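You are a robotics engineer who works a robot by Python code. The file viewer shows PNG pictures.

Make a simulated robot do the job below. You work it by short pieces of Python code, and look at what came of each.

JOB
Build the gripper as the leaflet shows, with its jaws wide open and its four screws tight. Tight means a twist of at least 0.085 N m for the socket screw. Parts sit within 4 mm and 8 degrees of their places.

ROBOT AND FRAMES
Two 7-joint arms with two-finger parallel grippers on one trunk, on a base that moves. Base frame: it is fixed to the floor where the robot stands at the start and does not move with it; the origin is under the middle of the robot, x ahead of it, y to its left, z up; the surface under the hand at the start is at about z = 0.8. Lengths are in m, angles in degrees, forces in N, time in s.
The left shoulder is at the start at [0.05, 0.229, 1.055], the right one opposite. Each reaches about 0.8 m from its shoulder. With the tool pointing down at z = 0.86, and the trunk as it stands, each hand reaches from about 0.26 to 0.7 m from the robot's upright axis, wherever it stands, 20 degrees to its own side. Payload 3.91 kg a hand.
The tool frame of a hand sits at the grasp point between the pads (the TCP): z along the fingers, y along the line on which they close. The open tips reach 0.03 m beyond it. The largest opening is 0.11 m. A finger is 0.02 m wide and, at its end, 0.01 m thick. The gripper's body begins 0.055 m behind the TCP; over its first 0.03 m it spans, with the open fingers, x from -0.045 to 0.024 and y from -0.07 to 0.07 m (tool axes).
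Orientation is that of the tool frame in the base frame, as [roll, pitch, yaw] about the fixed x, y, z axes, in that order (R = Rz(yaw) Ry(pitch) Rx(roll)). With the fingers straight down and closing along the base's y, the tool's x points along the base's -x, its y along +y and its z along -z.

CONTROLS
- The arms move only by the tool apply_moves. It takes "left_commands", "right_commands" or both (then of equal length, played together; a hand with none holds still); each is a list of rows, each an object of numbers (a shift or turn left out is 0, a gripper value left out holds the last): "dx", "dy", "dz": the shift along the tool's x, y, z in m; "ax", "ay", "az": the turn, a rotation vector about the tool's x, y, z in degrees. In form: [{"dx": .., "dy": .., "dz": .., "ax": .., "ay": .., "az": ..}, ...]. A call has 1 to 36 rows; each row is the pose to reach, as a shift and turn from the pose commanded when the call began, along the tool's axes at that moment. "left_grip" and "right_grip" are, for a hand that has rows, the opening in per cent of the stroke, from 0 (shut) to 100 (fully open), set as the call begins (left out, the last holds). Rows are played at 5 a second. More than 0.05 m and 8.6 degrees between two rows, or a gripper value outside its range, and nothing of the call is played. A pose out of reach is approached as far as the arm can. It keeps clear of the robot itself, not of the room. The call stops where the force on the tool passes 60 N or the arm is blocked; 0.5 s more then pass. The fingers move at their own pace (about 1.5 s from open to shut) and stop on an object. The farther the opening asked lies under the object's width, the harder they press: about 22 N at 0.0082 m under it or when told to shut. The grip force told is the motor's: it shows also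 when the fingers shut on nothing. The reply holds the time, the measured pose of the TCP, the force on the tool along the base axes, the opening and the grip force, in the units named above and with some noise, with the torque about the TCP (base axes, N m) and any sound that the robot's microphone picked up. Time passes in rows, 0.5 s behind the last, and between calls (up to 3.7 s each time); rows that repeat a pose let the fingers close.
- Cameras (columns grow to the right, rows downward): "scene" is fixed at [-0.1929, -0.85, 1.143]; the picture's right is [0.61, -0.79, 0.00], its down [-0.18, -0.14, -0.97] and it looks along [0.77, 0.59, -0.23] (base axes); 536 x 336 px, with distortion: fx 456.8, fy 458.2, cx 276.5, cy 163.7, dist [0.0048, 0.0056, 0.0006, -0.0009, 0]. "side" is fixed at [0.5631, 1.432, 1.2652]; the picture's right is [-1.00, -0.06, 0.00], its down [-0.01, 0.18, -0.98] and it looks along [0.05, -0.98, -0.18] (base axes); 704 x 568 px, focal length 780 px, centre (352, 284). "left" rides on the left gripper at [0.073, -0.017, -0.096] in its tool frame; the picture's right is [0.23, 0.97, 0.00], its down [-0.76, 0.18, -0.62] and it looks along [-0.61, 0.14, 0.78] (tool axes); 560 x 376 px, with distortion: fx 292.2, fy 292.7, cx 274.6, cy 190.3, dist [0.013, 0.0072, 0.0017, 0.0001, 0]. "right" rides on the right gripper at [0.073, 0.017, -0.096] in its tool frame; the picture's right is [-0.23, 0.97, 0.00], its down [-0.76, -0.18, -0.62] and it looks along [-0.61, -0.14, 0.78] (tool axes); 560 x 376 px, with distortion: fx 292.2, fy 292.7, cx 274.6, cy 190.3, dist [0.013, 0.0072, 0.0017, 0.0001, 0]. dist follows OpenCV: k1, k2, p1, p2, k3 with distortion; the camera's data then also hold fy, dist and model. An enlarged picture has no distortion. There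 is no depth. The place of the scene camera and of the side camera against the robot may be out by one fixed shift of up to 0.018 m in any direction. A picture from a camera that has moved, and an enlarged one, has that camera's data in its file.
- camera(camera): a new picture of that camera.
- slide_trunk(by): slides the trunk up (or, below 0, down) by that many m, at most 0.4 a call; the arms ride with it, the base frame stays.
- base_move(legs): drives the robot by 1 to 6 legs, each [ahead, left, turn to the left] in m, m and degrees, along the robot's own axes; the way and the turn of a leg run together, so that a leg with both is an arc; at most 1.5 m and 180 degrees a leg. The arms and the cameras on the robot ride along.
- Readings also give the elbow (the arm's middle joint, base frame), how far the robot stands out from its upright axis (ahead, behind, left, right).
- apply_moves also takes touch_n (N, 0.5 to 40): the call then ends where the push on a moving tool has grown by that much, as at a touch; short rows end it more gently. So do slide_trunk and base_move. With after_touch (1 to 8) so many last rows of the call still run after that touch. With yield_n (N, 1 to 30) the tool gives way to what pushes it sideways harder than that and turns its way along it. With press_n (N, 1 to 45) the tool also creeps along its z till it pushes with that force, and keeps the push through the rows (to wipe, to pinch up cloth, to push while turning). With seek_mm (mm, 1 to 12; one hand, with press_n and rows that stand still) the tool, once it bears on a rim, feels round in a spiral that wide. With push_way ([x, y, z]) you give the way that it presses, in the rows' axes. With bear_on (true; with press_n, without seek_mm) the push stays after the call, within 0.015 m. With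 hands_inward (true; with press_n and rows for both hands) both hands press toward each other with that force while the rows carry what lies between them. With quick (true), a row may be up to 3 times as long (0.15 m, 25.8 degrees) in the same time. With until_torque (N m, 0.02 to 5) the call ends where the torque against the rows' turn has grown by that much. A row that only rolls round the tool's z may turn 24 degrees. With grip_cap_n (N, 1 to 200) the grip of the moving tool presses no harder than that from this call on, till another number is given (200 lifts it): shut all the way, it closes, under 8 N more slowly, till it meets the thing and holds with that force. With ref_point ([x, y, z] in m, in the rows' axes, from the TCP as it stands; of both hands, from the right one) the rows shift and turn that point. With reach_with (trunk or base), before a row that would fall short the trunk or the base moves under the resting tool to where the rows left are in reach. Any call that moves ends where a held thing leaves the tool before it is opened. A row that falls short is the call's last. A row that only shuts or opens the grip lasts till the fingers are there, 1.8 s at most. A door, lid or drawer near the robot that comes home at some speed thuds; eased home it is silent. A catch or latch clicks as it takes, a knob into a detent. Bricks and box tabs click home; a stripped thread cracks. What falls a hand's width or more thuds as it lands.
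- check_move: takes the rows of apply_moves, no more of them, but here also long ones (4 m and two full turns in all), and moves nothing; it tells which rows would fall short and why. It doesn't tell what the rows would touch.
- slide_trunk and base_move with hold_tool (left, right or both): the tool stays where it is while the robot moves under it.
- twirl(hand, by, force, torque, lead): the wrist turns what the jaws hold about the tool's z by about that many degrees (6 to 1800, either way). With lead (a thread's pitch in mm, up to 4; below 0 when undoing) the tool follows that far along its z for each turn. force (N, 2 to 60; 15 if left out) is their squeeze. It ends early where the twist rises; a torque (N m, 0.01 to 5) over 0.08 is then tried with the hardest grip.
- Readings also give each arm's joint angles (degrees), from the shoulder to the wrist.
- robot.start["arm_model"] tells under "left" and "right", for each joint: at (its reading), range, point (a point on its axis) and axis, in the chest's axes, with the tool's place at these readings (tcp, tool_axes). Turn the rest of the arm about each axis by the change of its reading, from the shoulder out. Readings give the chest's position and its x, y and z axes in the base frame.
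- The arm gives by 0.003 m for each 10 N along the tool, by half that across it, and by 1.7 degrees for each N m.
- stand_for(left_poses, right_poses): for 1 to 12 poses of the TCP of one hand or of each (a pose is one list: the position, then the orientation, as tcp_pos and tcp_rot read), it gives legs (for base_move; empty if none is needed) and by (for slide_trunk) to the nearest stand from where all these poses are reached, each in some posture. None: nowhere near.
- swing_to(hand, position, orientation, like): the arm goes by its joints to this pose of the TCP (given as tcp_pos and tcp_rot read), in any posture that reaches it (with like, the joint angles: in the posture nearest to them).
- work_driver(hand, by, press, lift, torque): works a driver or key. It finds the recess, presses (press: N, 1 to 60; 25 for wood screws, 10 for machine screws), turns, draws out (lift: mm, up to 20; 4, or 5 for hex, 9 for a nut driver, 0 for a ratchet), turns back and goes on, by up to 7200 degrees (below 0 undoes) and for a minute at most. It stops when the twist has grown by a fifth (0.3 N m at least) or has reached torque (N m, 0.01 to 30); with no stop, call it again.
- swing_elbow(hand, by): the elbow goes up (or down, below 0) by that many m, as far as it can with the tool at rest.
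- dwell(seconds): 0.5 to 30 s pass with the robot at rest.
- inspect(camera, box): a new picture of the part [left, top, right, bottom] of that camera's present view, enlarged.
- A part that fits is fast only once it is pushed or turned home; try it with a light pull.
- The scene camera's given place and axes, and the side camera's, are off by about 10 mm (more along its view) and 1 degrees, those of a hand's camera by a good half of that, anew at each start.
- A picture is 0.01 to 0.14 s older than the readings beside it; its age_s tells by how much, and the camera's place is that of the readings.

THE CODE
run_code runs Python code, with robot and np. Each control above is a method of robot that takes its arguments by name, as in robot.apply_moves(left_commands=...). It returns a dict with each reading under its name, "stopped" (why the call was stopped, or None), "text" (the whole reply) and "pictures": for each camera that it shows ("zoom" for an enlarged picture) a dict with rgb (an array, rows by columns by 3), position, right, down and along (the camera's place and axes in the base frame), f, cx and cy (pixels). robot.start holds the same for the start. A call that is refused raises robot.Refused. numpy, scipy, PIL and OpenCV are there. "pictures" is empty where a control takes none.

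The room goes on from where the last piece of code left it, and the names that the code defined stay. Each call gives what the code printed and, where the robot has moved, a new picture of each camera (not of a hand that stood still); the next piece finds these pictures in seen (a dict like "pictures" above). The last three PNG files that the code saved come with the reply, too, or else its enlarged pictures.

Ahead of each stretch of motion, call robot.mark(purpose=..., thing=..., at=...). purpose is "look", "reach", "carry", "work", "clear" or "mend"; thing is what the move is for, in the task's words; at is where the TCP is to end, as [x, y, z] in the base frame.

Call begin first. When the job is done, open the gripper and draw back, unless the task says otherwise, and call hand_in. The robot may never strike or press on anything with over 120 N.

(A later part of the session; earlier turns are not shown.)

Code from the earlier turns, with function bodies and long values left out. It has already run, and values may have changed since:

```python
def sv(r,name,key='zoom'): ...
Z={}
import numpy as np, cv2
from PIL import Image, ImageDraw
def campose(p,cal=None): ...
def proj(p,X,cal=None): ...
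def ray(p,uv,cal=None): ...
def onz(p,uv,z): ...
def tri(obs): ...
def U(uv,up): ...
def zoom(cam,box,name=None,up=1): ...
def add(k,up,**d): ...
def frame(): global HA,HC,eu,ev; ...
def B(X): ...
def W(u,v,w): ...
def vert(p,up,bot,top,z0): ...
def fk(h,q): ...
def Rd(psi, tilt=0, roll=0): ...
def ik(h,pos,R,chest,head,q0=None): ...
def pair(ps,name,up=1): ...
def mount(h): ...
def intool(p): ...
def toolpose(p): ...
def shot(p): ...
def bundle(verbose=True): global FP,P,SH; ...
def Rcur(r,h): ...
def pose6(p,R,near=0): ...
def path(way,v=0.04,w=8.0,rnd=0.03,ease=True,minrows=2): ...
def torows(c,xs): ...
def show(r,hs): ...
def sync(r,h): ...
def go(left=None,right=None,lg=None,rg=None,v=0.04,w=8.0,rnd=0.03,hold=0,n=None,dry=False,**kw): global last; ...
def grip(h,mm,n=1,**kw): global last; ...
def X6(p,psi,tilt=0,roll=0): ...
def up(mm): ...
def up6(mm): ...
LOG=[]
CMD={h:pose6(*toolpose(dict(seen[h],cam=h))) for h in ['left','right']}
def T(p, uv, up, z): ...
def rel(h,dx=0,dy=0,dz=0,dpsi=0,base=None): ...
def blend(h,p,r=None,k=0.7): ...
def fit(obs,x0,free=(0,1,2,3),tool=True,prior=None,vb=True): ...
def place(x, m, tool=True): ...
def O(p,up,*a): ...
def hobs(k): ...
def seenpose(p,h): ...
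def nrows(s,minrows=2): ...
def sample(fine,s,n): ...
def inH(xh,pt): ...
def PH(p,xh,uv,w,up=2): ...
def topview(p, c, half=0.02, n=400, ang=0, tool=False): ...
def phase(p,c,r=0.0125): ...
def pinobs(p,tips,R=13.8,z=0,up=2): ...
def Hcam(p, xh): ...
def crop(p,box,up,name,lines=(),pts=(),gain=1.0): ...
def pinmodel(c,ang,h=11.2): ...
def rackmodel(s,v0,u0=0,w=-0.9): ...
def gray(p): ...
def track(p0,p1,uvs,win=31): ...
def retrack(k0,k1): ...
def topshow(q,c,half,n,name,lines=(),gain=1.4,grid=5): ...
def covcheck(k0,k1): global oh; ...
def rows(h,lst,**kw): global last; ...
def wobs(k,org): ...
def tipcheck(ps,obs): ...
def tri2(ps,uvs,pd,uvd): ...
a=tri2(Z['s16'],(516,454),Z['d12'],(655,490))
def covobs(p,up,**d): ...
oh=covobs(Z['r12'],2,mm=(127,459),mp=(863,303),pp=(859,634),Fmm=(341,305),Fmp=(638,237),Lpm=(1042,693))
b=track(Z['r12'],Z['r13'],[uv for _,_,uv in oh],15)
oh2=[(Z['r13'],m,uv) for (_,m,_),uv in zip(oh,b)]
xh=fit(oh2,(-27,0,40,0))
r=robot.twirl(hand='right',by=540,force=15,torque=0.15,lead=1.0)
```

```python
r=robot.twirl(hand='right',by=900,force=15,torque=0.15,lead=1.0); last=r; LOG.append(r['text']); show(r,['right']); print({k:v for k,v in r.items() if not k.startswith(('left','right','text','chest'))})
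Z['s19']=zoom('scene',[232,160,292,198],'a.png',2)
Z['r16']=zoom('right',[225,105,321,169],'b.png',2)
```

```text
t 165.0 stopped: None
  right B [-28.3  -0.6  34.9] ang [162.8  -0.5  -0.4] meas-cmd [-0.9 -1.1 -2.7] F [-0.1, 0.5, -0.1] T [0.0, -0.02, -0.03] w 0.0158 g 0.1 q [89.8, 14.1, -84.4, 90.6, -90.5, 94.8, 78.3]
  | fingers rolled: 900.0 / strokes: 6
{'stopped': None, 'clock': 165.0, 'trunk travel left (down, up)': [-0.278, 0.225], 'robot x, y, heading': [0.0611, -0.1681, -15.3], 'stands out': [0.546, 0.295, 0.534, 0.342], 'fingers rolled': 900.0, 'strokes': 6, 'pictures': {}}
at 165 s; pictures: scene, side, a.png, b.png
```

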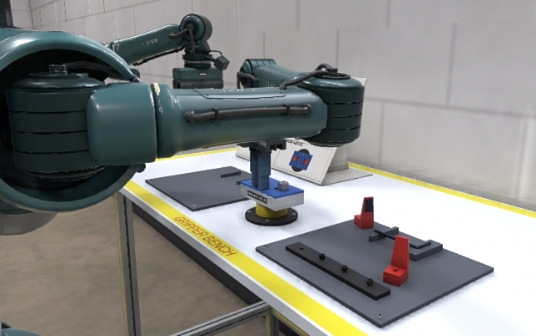

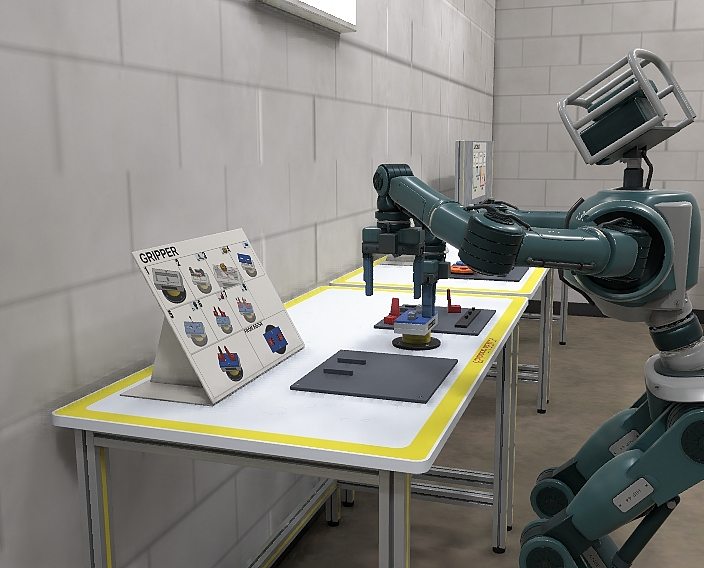

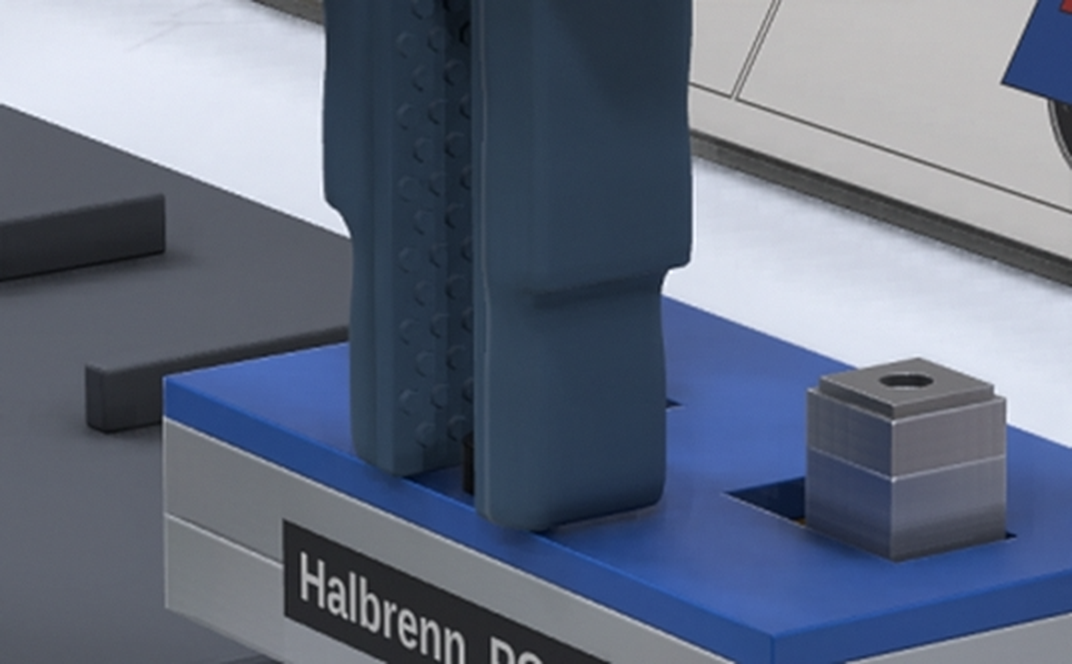

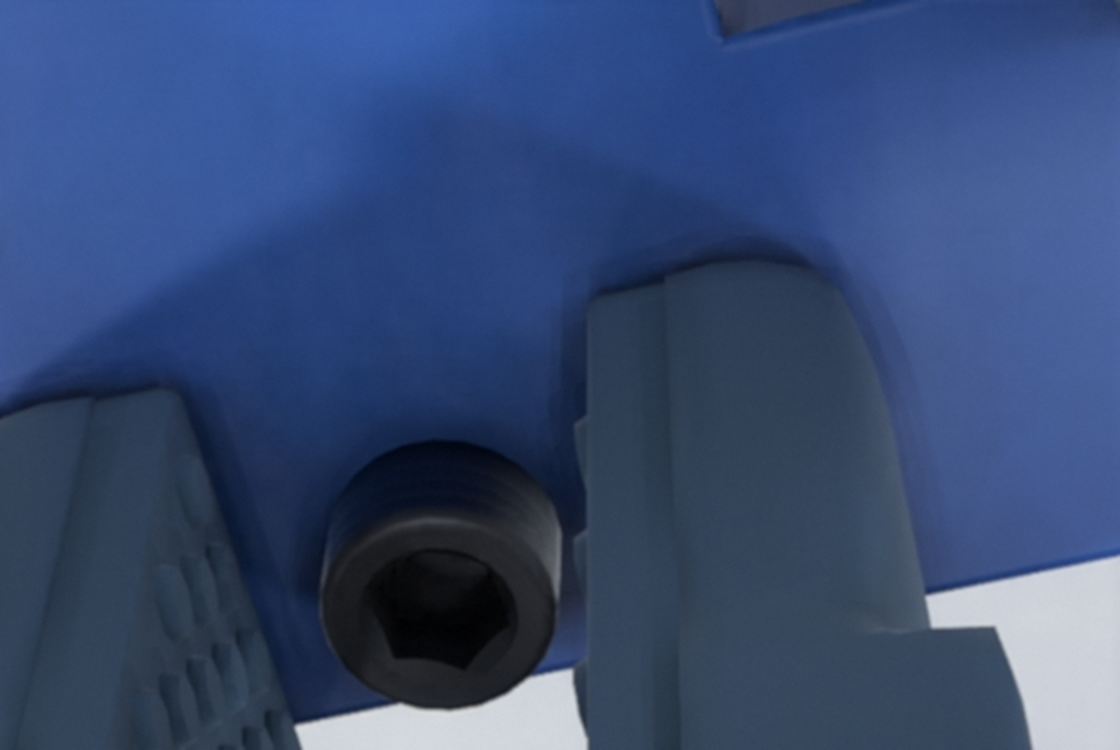

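```python
CMD['right']=pose6(np.array(last['right_tcp_pos']),Rcur(last,'right'),-196)
grip('right',0,grip_cap_n=200)
r=rows('right',[(0,0,0,-a) for a in (3,7,12,17,22,27,32,36,40,40,40,40)],until_torque=0.14)
Z['r17']=zoom('right',[225,105,321,169],'a.png',2)
```

```text
t 165.7 stopped: None
  right B [-28.3  -0.6  34.9] ang [-197.2   -0.5   -0.4] meas-cmd [0. 0. 0.] F [0.6, -0.3, -0.3] T [-0.02, 0.02, -0.01] w 0.0087 g 22.4 q [89.8, 14.0, -84.4, 90.6, -90.5, 94.8, 78.3]
  | right joints allow a turn about the tool's z of: [90.0, -250.0]
t 170.1 stopped: None
  right B [-28.7  -0.3  34.9] ang [-237.1   -0.7   -0.5] meas-cmd [-0.3  0.3  0. ] F [1.0, -2.2, 3.0] T [-0.04, -0.01, 0.02] w 0.009 g 21.9 q [89.9, 13.7, -84.5, 90.5, -90.9, 95.3, 118.5]
  | right joints allow a turn about the tool's z of: [50.0, -290.0]
at 170 s; pictures: scene, right, side, a.png
```

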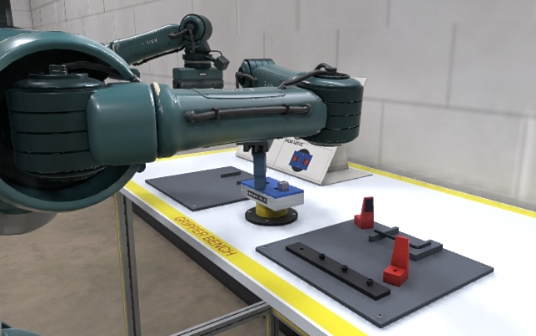

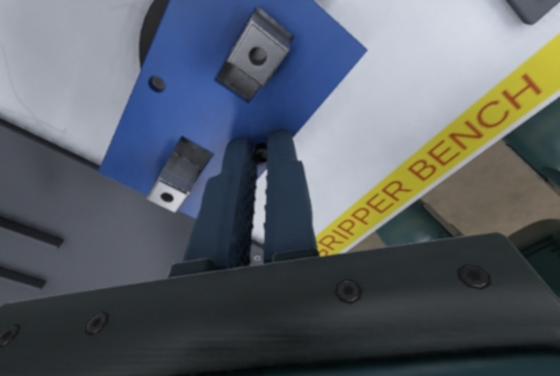

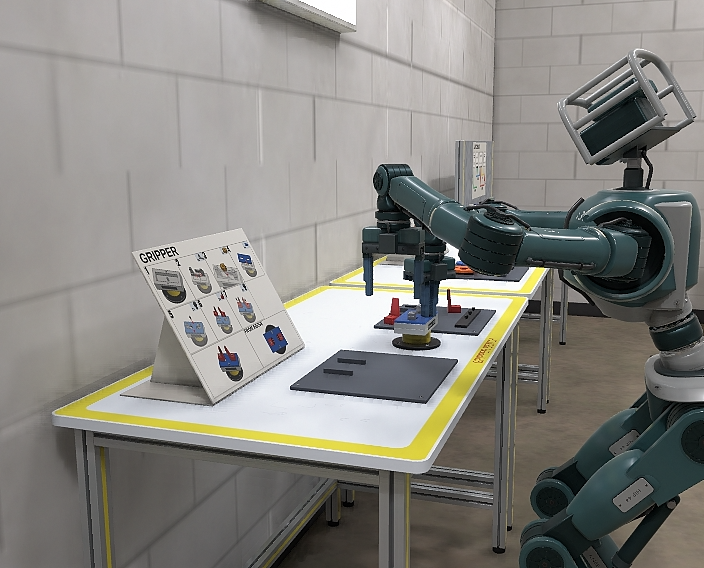

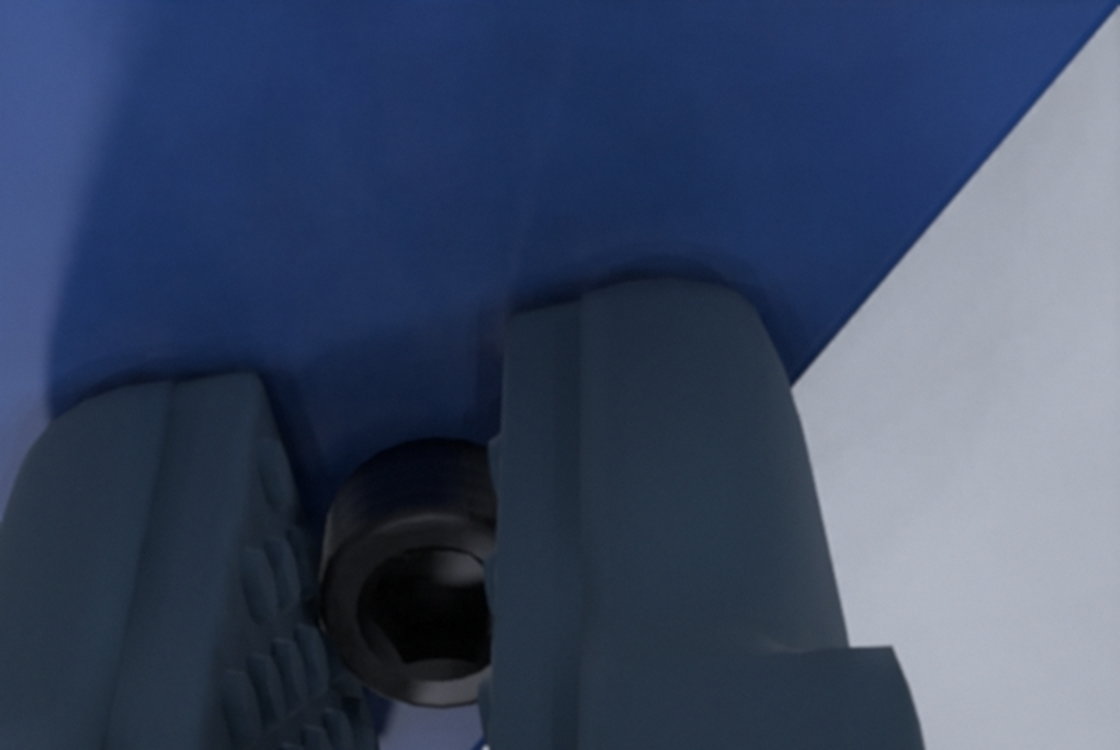

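```python
r=robot.twirl(hand='right',by=450,force=22,torque=0.13,lead=1.0); last=r; LOG.append(r['text']); show(r,['right'])
Z['s20']=zoom('scene',[232,160,292,198],'a.png',2)
Z['r18']=zoom('right',[225,105,321,169],'b.png',2)
Z['d14']=zoom('side',[395,290,445,330],'c.png',1.4)
```

```text
t 204.8 stopped: None
  right B [-28.6  -0.3  35. ] ang [-146.8   -0.6    0.4] meas-cmd [-0.2  0.3  0.1] F [0.1, -0.6, -0.2] T [0.04, 0.0, 0.02] w 0.016 g 0.2 q [89.4, 13.7, -83.9, 90.4, -91.1, 95.6, 27.9]
  | fingers rolled: 450.0 / strokes: 4
at 205 s; pictures: scene, right, side, a.png, b.png, c.png
```

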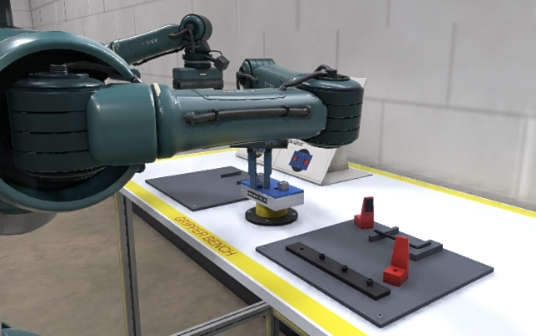

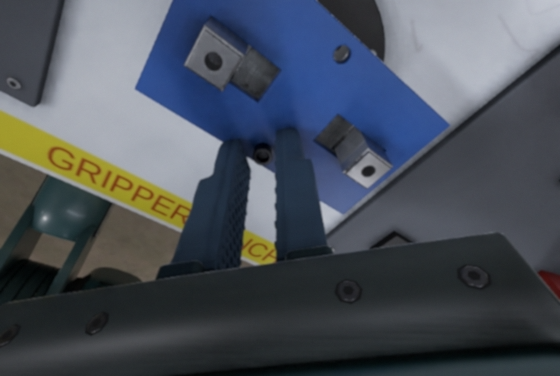

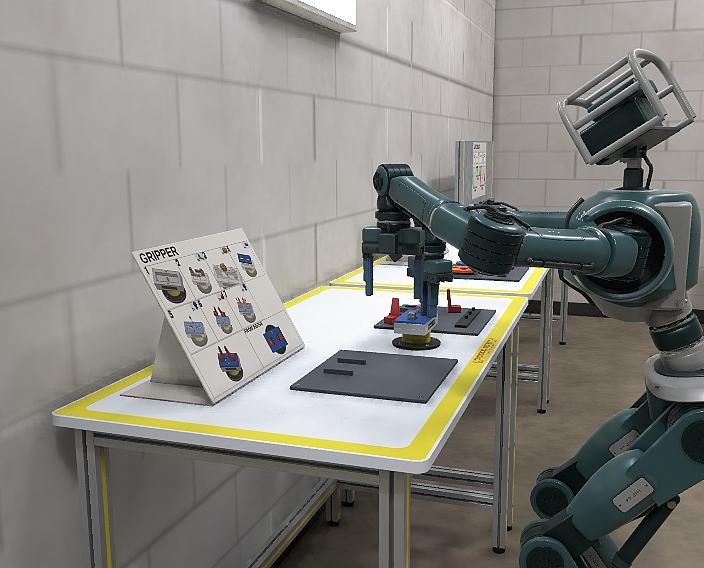

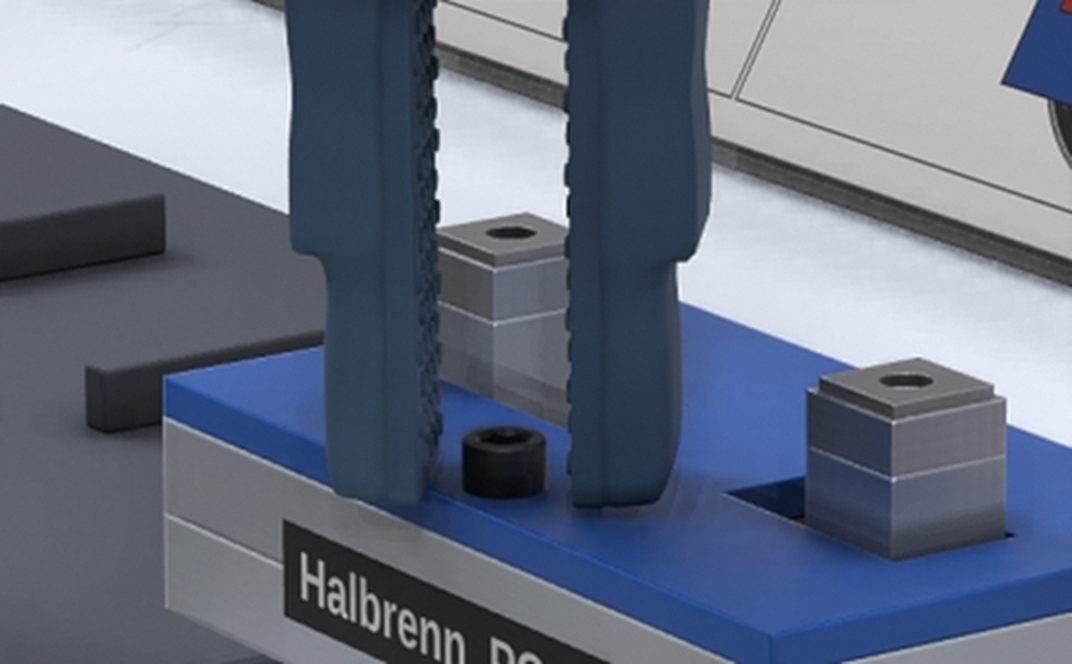

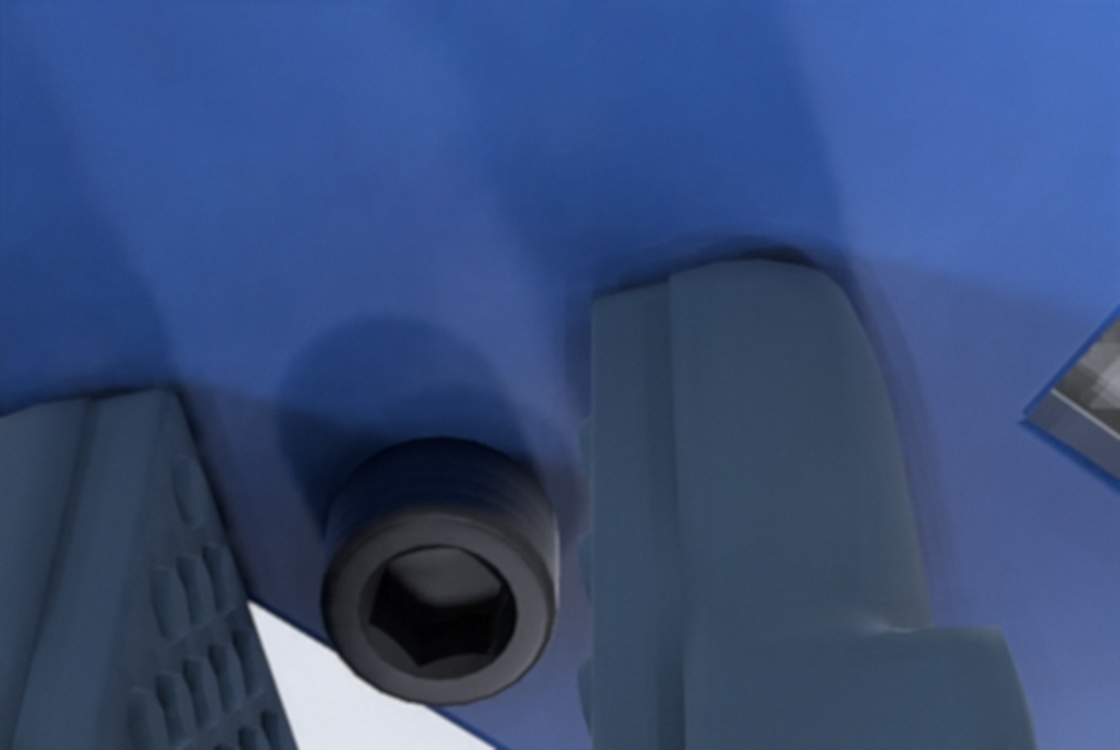

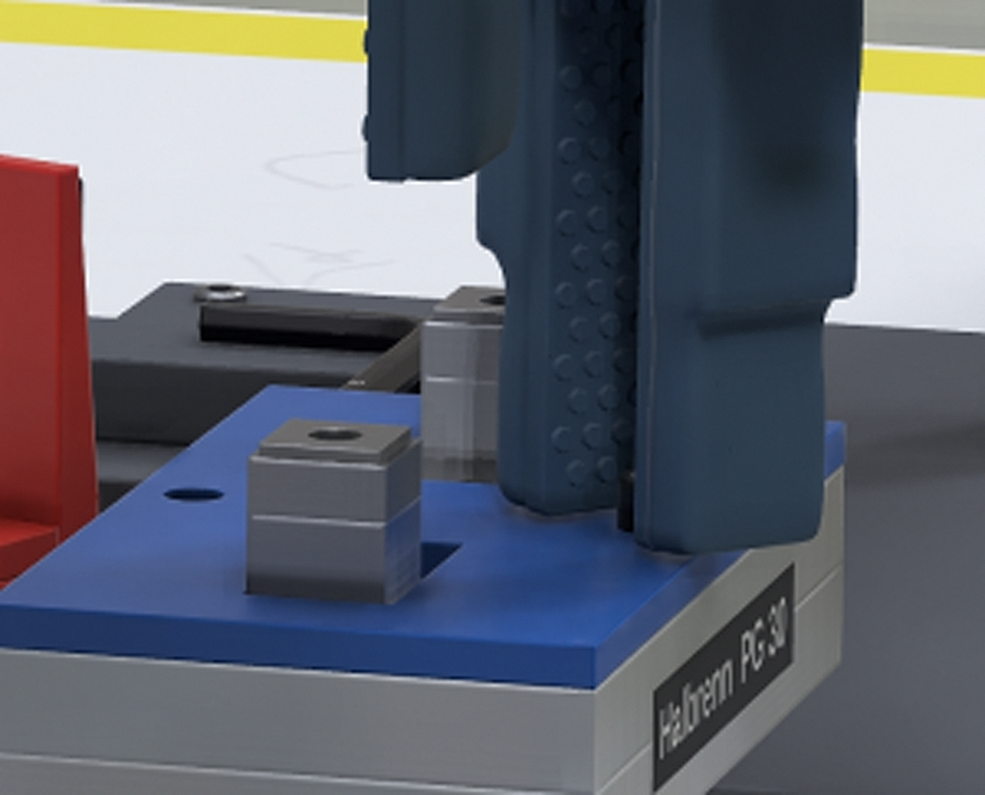

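```python
ims=[]
for k,uv in (('r15',(438,604)),('r16',(439,612)),('r17',(436,610)),('r18',(441,607))):
    p=Z[k]; tp,tR=toolpose(p); c=onz(p,U(uv,2),tp[2]-0.0243)
    im=topview(p,c,0.006,280,HA).astype(float); im=np.clip((im/ np.percentile(im[60:220,60:220],99))**0.6*255,0,255).astype(np.uint8); ims.append(im)
Image.fromarray(np.concatenate(ims,1)).save('a.png')
```

```text
at 205 s; pictures: a.png
```

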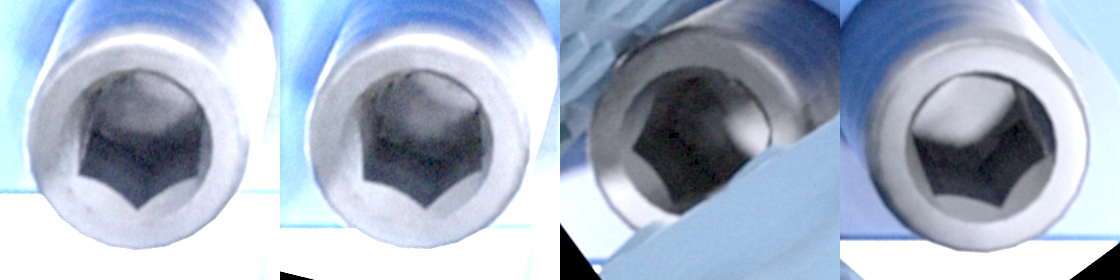

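```python
CMD['right']=pose6(np.array(last['right_tcp_pos']),Rcur(last,'right'),-147); blend('right',Z['r18'],None,0.5)
c=CMD['right']; ts=X6(P['s2']+up(24.2+12),HA)
robot.mark(purpose='reach',thing='second screw',at=list(ts[:3]))
c1=c+up6(35); c1[4:]=0
go(right=[c1,X6(W(-66,-222,60),HA-8),ts+up6(18),ts],rg=26,v=0.035,rnd=0.02)
Z['r19']=zoom('right',[60,10,510,270],'a.png',2)
Z['s21']=zoom('scene',[292,235,352,273],'b.png',2)
print('seen-cmd',((seenpose(Z['r19'],'right')-CMD['right'])[:3]*1000).round(1))
```

```text
t 209.7 stopped: None
  right B [ -71.  -234.6   -2.5] ang [-16.5  -0.2   0.3] meas-cmd [-0.7 -0.1 -0.4] F [0.9, 0.1, 0.0] T [-0.03, -0.01, 0.02] w 0.0258 g 0.0 q [78.9, 57.4, -78.4, 117.5, -93.9, 94.5, -119.6]
  | right joints allow a turn about the tool's z of: [290.0, -50.0]
seen-cmd [-2.9 -0.4 -1.4]
at 210 s; pictures: scene, right, side, a.png, b.png
```

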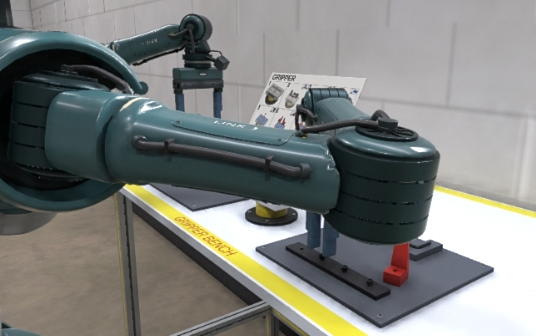

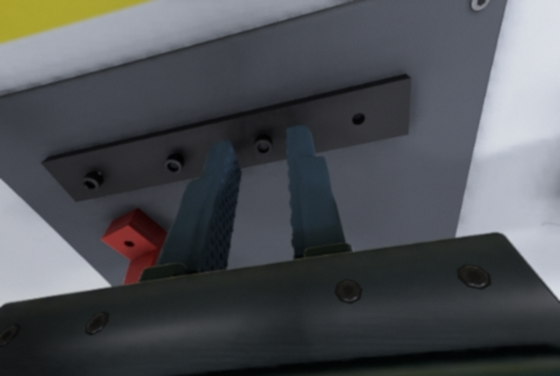

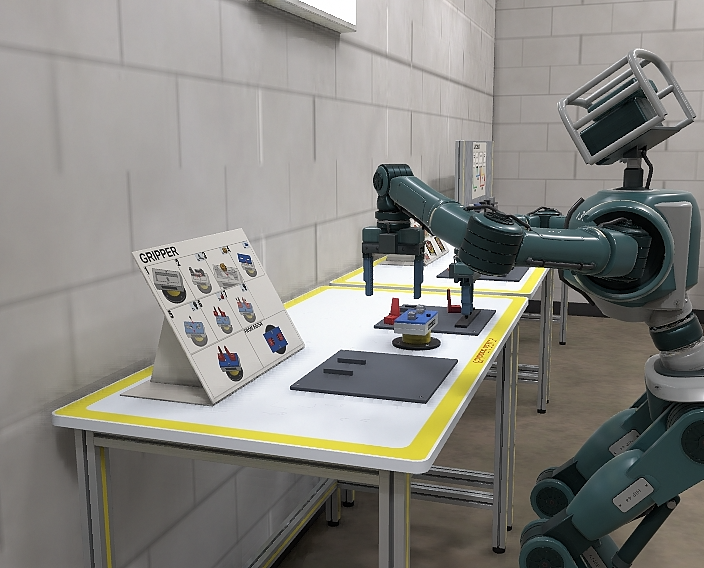

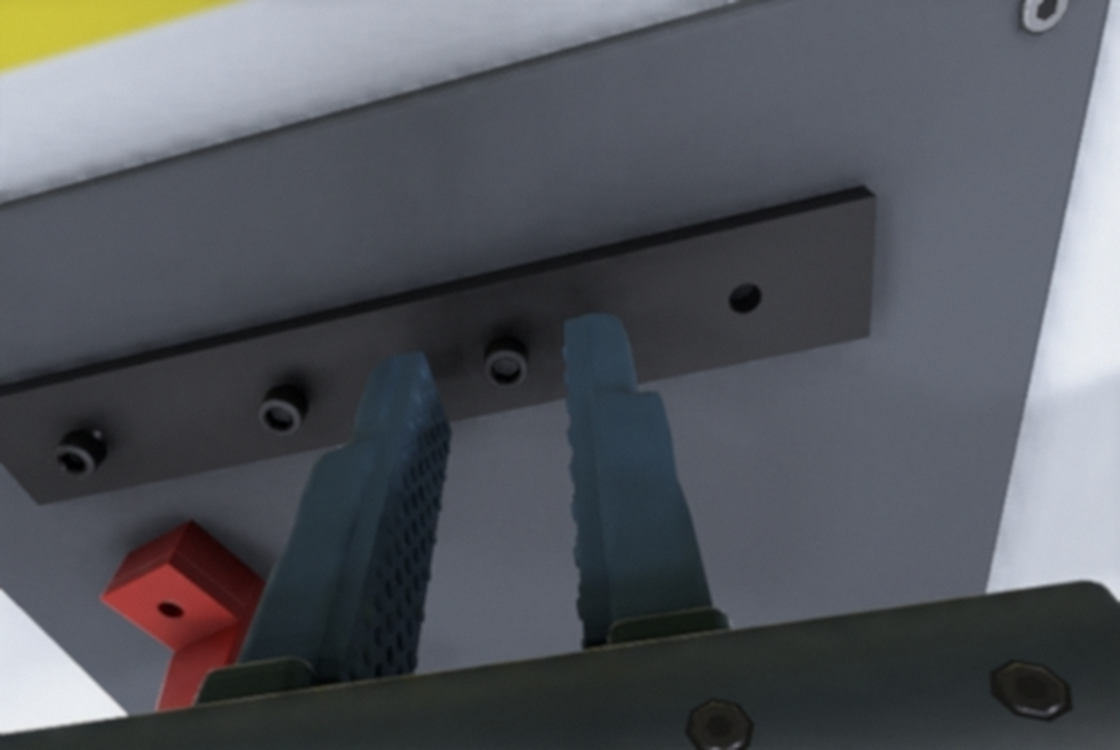

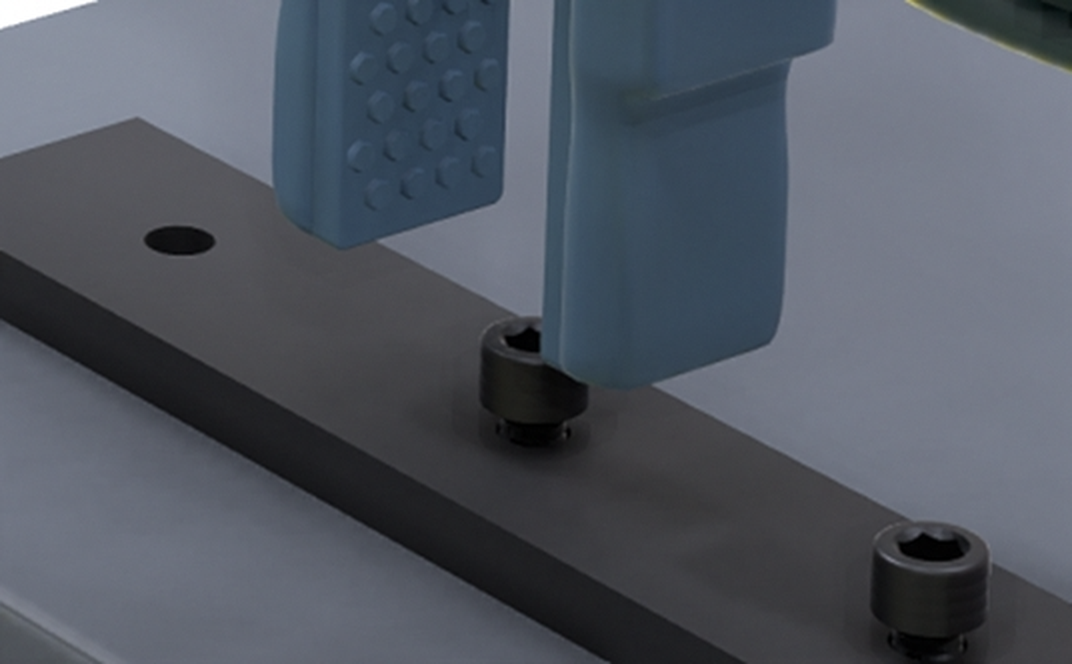

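```python
print(last['right_elbow'])
def wo(p,org,up=2,**d): return [(p,B(P[n])-B(P[org]),U(uv,up)) for n,uv in d.items()]
o=wo(Z['r19'],'s2',s2=(506,367),s3=(281,415),s4=(76,459),j2=(171,609),Rmp=(1045,9))
xs=fit(o,(0,0,36,0))
t=rel('right',xs[0]+0.5,xs[1],xs[2]-24.2+1.0); t[4:]=0
robot.mark(purpose='reach',thing='second screw',at=list(t[:3]))
go(right=[t],v=0.007)
Z['r20']=zoom('right',[60,10,510,270]); b=track(Z['r19'],Z['r20'],[uv for _,_,uv in o],13)
xs=fit([(Z['r20'],m,uv) for (_,m,_),uv in zip(o,b)],(0,0,24,0))
Z['r21']=zoom('right',[225,105,321,169],'a.png',1)
```

```text
[0.1541, -0.6934, 1.0279]
fit [-0.79 -0.45 35.45  0.46  0.    0.  ] res [0.8 0.5 0.3 0.7 0.2]
t 211.0 stopped: None
  right B [ -70.  -234.2  -15.1] ang [-16.6  -0.2   0.2] meas-cmd [ 0.3  0.5 -0.8] F [1.0, -0.9, 0.0] T [0.04, 0.01, -0.01] w 0.0258 g 0.0 q [77.5, 57.4, -79.1, 117.2, -95.5, 93.1, -119.9]
  | right joints allow a turn about the tool's z of: [290.0, -50.0]
fit [-5.19 -3.56 28.22 -0.78  0.    0.  ] res [9.6 3.  3.9 3.8 0.6]
at 211 s; pictures: scene, right, side, a.png
```

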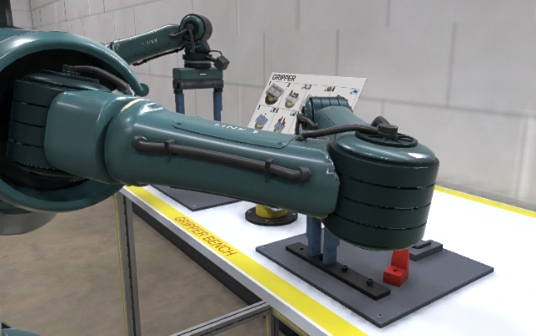

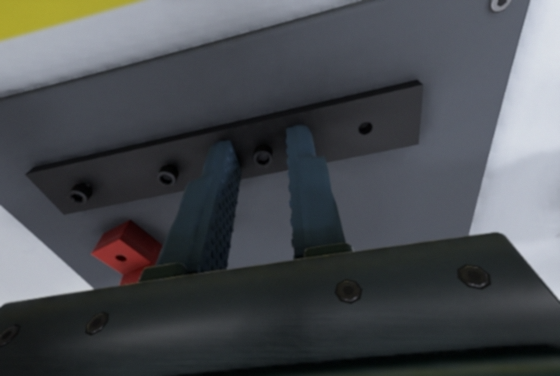

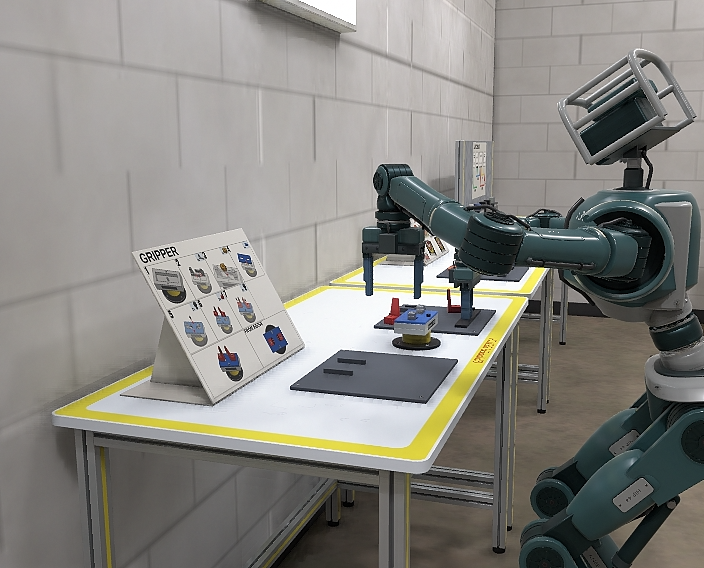

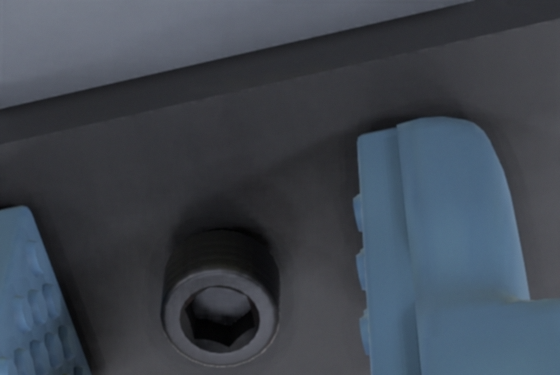

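```python
grip('right',0)
robot.mark(purpose='carry',thing='second screw',at=list(W(27.4,0,38)))
rows('right',[(0,0,-z) for z in (1,3,6,10,15)])
Z['r22']=zoom('right',[225,105,321,169])
t=X6(W(27.4,0,49),HA); c=CMD['right']
go(right=[X6(W(-60,-215,58),HA),X6(W(22,-25,74),HA),t+up6(10),t],v=0.03,rnd=0.025)
Z['r23']=zoom('right',[225,105,321,169],'a.png',1)
Z['s22']=zoom('scene',[250,155,310,193],'b.png',2)
Z['d15']=zoom('side',[385,290,435,330],'c.png',1.4)
print('seen-cmd',((seenpose(Z['r23'],'right')-CMD['right'])[:3]*1000).round(1))
```

```text
t 211.8 stopped: None
  right B [ -70.1 -234.2  -15.2] ang [-16.   -0.2   0.2] meas-cmd [ 0.2  0.5 -0.9] F [-0.5, -0.2, 0.6] T [-0.01, -0.04, -0.02] w 0.0085 g 22.0 q [77.5, 57.4, -79.1, 117.2, -95.5, 93.1, -120.4]
  | right joints allow a turn about the tool's z of: [290.0, -50.0]
t 213.2 stopped: None
  right B [ -69.6 -235.7    1.1] ang [-16.   -0.1   0.2] meas-cmd [ 0.2 -1.   0.4] F [-0.3, -0.8, 0.2] T [-0.02, -0.01, 0.04] w 0.0084 g 22.0 q [79.8, 57.3, -79.2, 117.1, -93.6, 94.3, -120.3]
  | right joints allow a turn about the tool's z of: [290.0, -50.0]
t 216.4 stopped: None
  right B [28.6 -0.  50.9] ang [-16.   -0.1   0.2] meas-cmd [ 1.2 -0.4  1.9] F [-0.6, 0.5, -0.1] T [-0.01, -0.03, 0.0] w 0.0084 g 22.0 q [88.8, 9.3, -80.3, 74.5, -93.4, 98.6, -114.5]
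  | right joints allow a turn about the tool's z of: [290.0, -50.0]
seen-cmd [-0.1 -0.6  0.2]
at 216 s; pictures: scene, right, side, a.png, b.png, c.png
```

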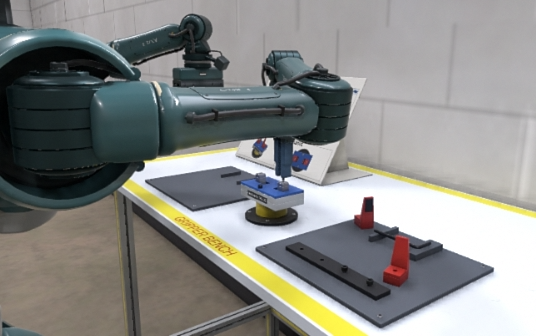

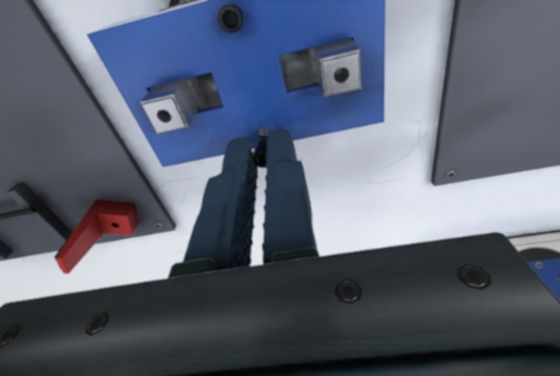

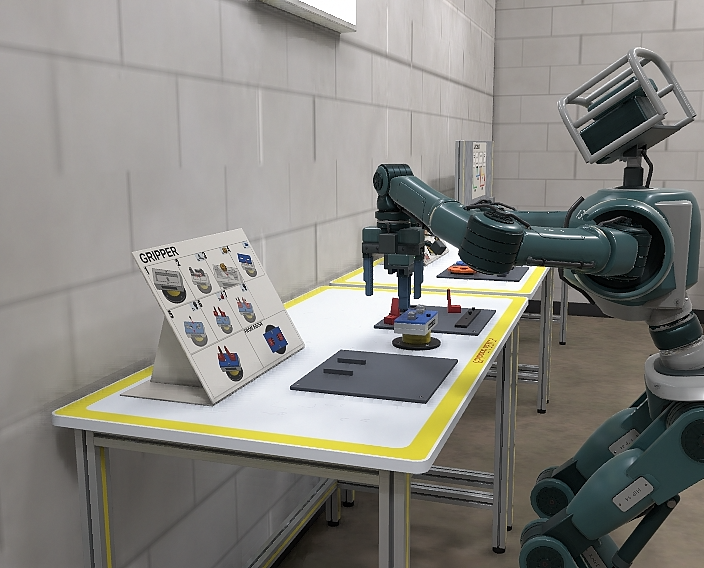

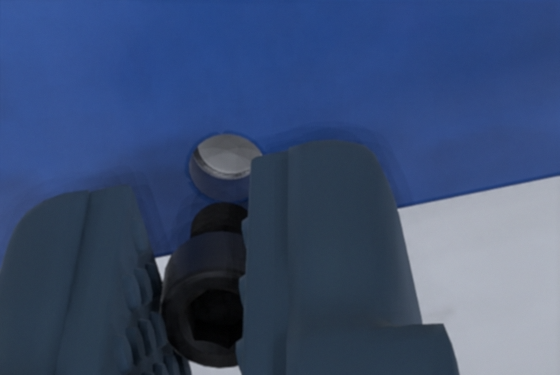

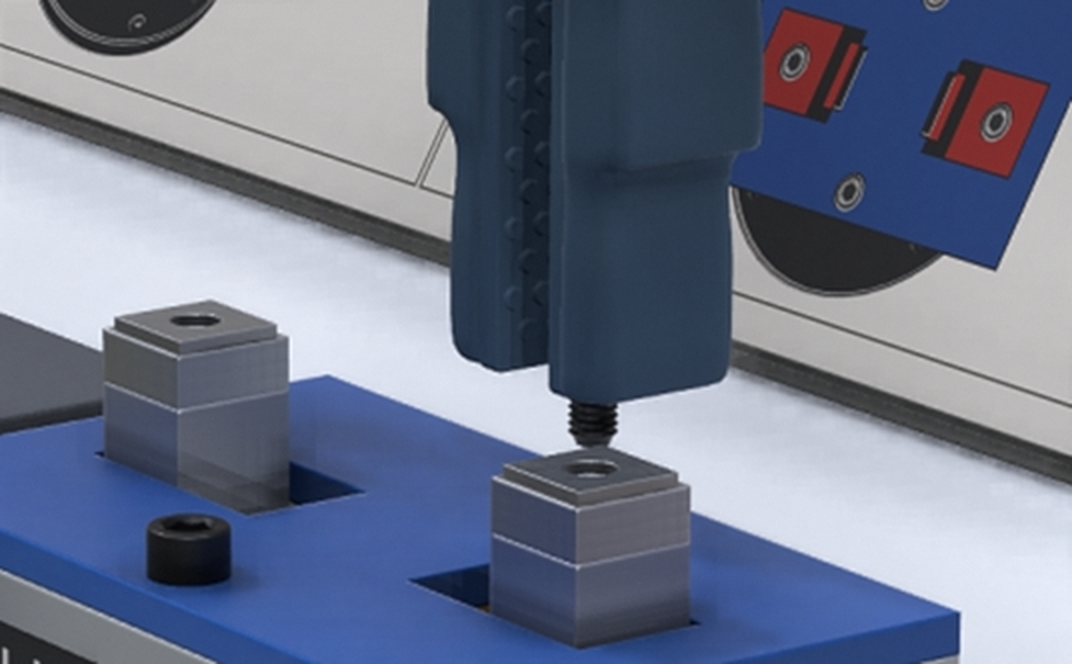

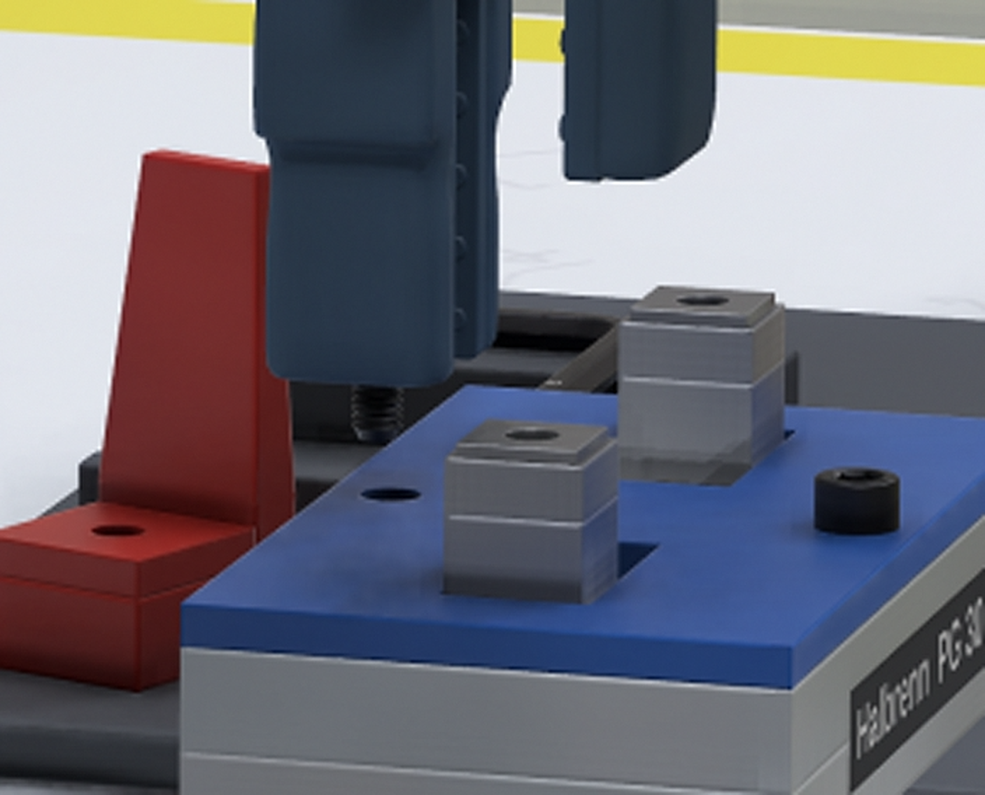

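```python
a=tri2(Z['s22'],(593,446),Z['d15'],(377,440)); b=onz(Z['d15'],U((390,494),1.4),HC[2]+0.0049); print(B(a),B(b))
hz=39.0+B(a)[2]-4.9
hole=T(Z['r23'],(227,167),1,hz/1000)*1000; print('hole in tool',hole)
du=B(a)[0]-27.2; dv=B(a)[1]+0.3; print(du,dv)
dx=np.clip((du+hole[0]+0.6)/2-0.3,-2,2); dy=np.clip((-dv+hole[1])/2*0.7,-1.5,1.5); print(dx,dy)
D=B(a)[2]+1.3
r=rows('right',[(dx,dy,z) for z in (1.5,3.5,D-8,D-6,D-4,D-2,D-0.8,D+0.4,D+1.5)],touch_n=4)
Z['s23']=zoom('scene',[250,155,310,193],'a.png',1)
Z['d16']=zoom('side',[385,290,435,330],'b.png',1)
print(B(np.array(last['right_tcp_pos'])),B(toolpose(zoom('right',[225,105,321,169],'c.png'))[0]))
```

```text
[29.2 -0.9 11.1] [27.4 -0.4  4.9]
hole in tool [ 1.4744202   0.37331158 45.2       ]
2.0 -0.6000000000000001
1.7372101019526702 0.34065905183131284
t 218.5 stopped: stopped in row 8 (right hand): the force on the tool changed by as much as was asked; the commanded pose now lies on the row's line, as far along as the tool got
  right B [25.4  1.  36.7] ang [-15.9   0.1   0.7] meas-cmd [-0.   0.7  1.6] F [2.9, 1.6, 0.4] T [-0.02, -0.04, 0.01] w 0.0085 g 22.1 q [87.6, 9.9, -80.8, 75.8, -94.2, 97.2, -114.0]
  | right joints allow a turn about the tool's z of: [290.0, -50.0] / stopped in row 8 (right hand): the force on the tool changed by as much as was asked; the commanded pose now lies on the row's line, as far along as the tool got
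[25.4  1.  36.7] [26.4  0.5 36.2]
at 218 s; pictures: scene, right, side, a.png, b.png, c.png
```

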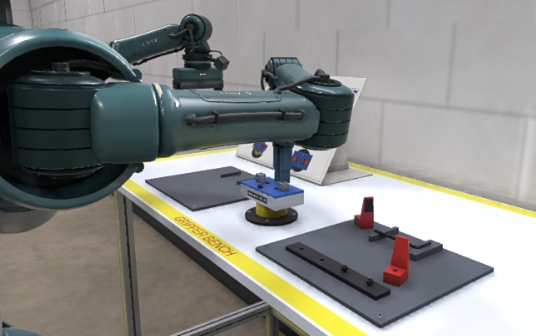

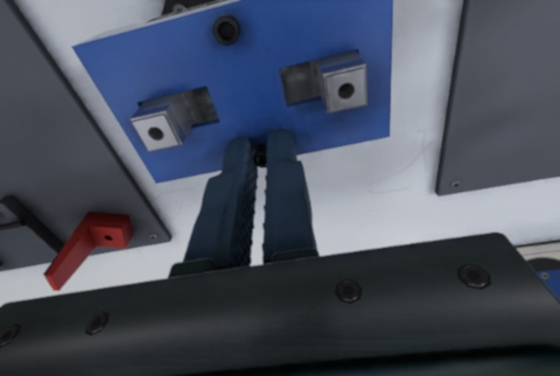

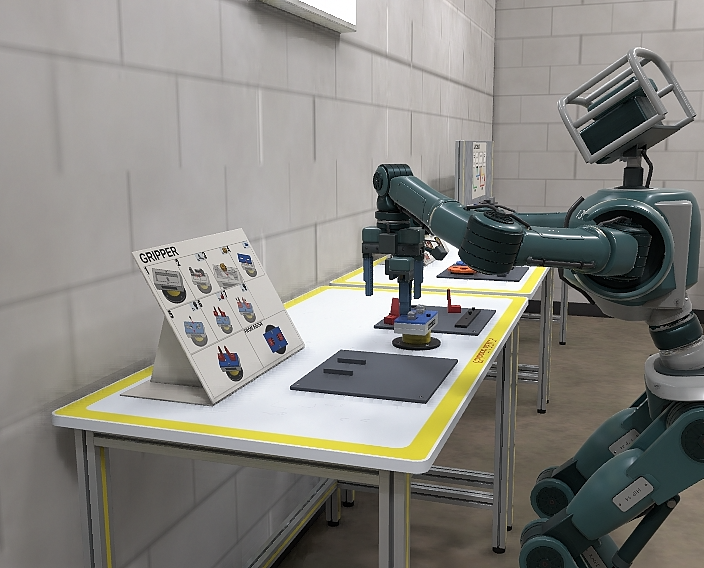

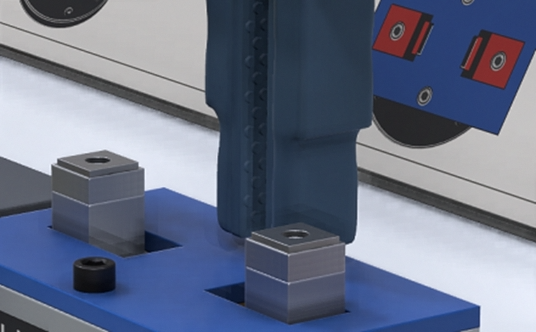

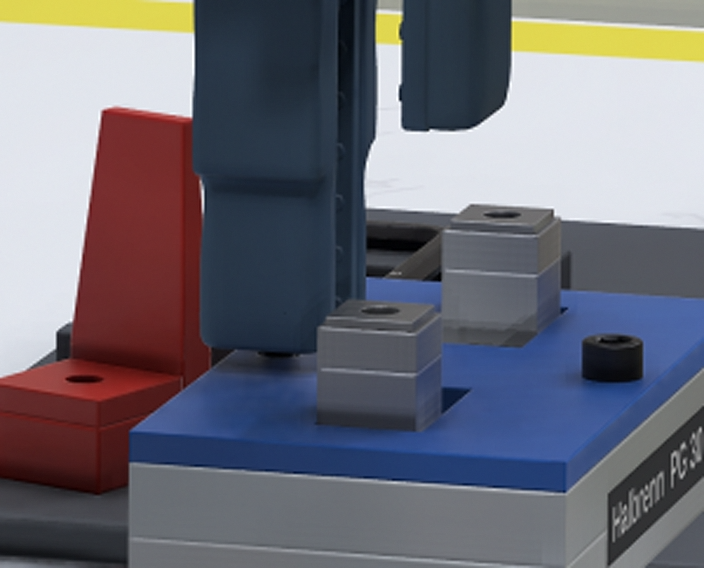

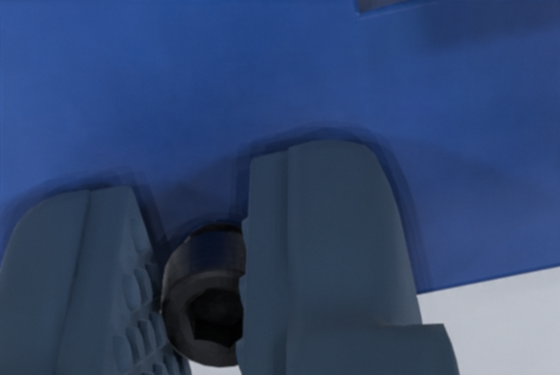

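```python
robot.mark(purpose='work',thing='second screw',at=list(W(27.4,0,34)))
r=robot.twirl(hand='right',by=1260,force=20,torque=0.13,lead=0.7); last=r; LOG.append(r['text']); show(r,['right']); print(r['right_elbow'])
Z['s24']=zoom('scene',[250,155,310,193],'a.png',1)
Z['d17']=zoom('side',[385,290,435,330],'b.png',1)
Z['r24']=zoom('right',[225,105,321,169],'c.png')
```

```text
t 279.4 stopped: the twist at the wrist rose to the torque asked for
  right B [27.1  0.8 34.2] ang [ 1.476e+02 -1.000e-01 -7.000e-01] meas-cmd [ 1.5 -0.7 -2.5] F [0.3, 0.3, 0.3] T [0.0, 0.02, 0.01] w 0.0162 g 0.2 q [89.1, 9.9, -83.6, 75.6, -92.3, 95.3, 82.5]
  | fingers rolled: 1056.0 / strokes: 8 / stopped: the twist at the wrist rose to the torque asked for
[0.3337, -0.5144, 1.0537]
at 279 s; pictures: scene, right, side, a.png, b.png, c.png
```

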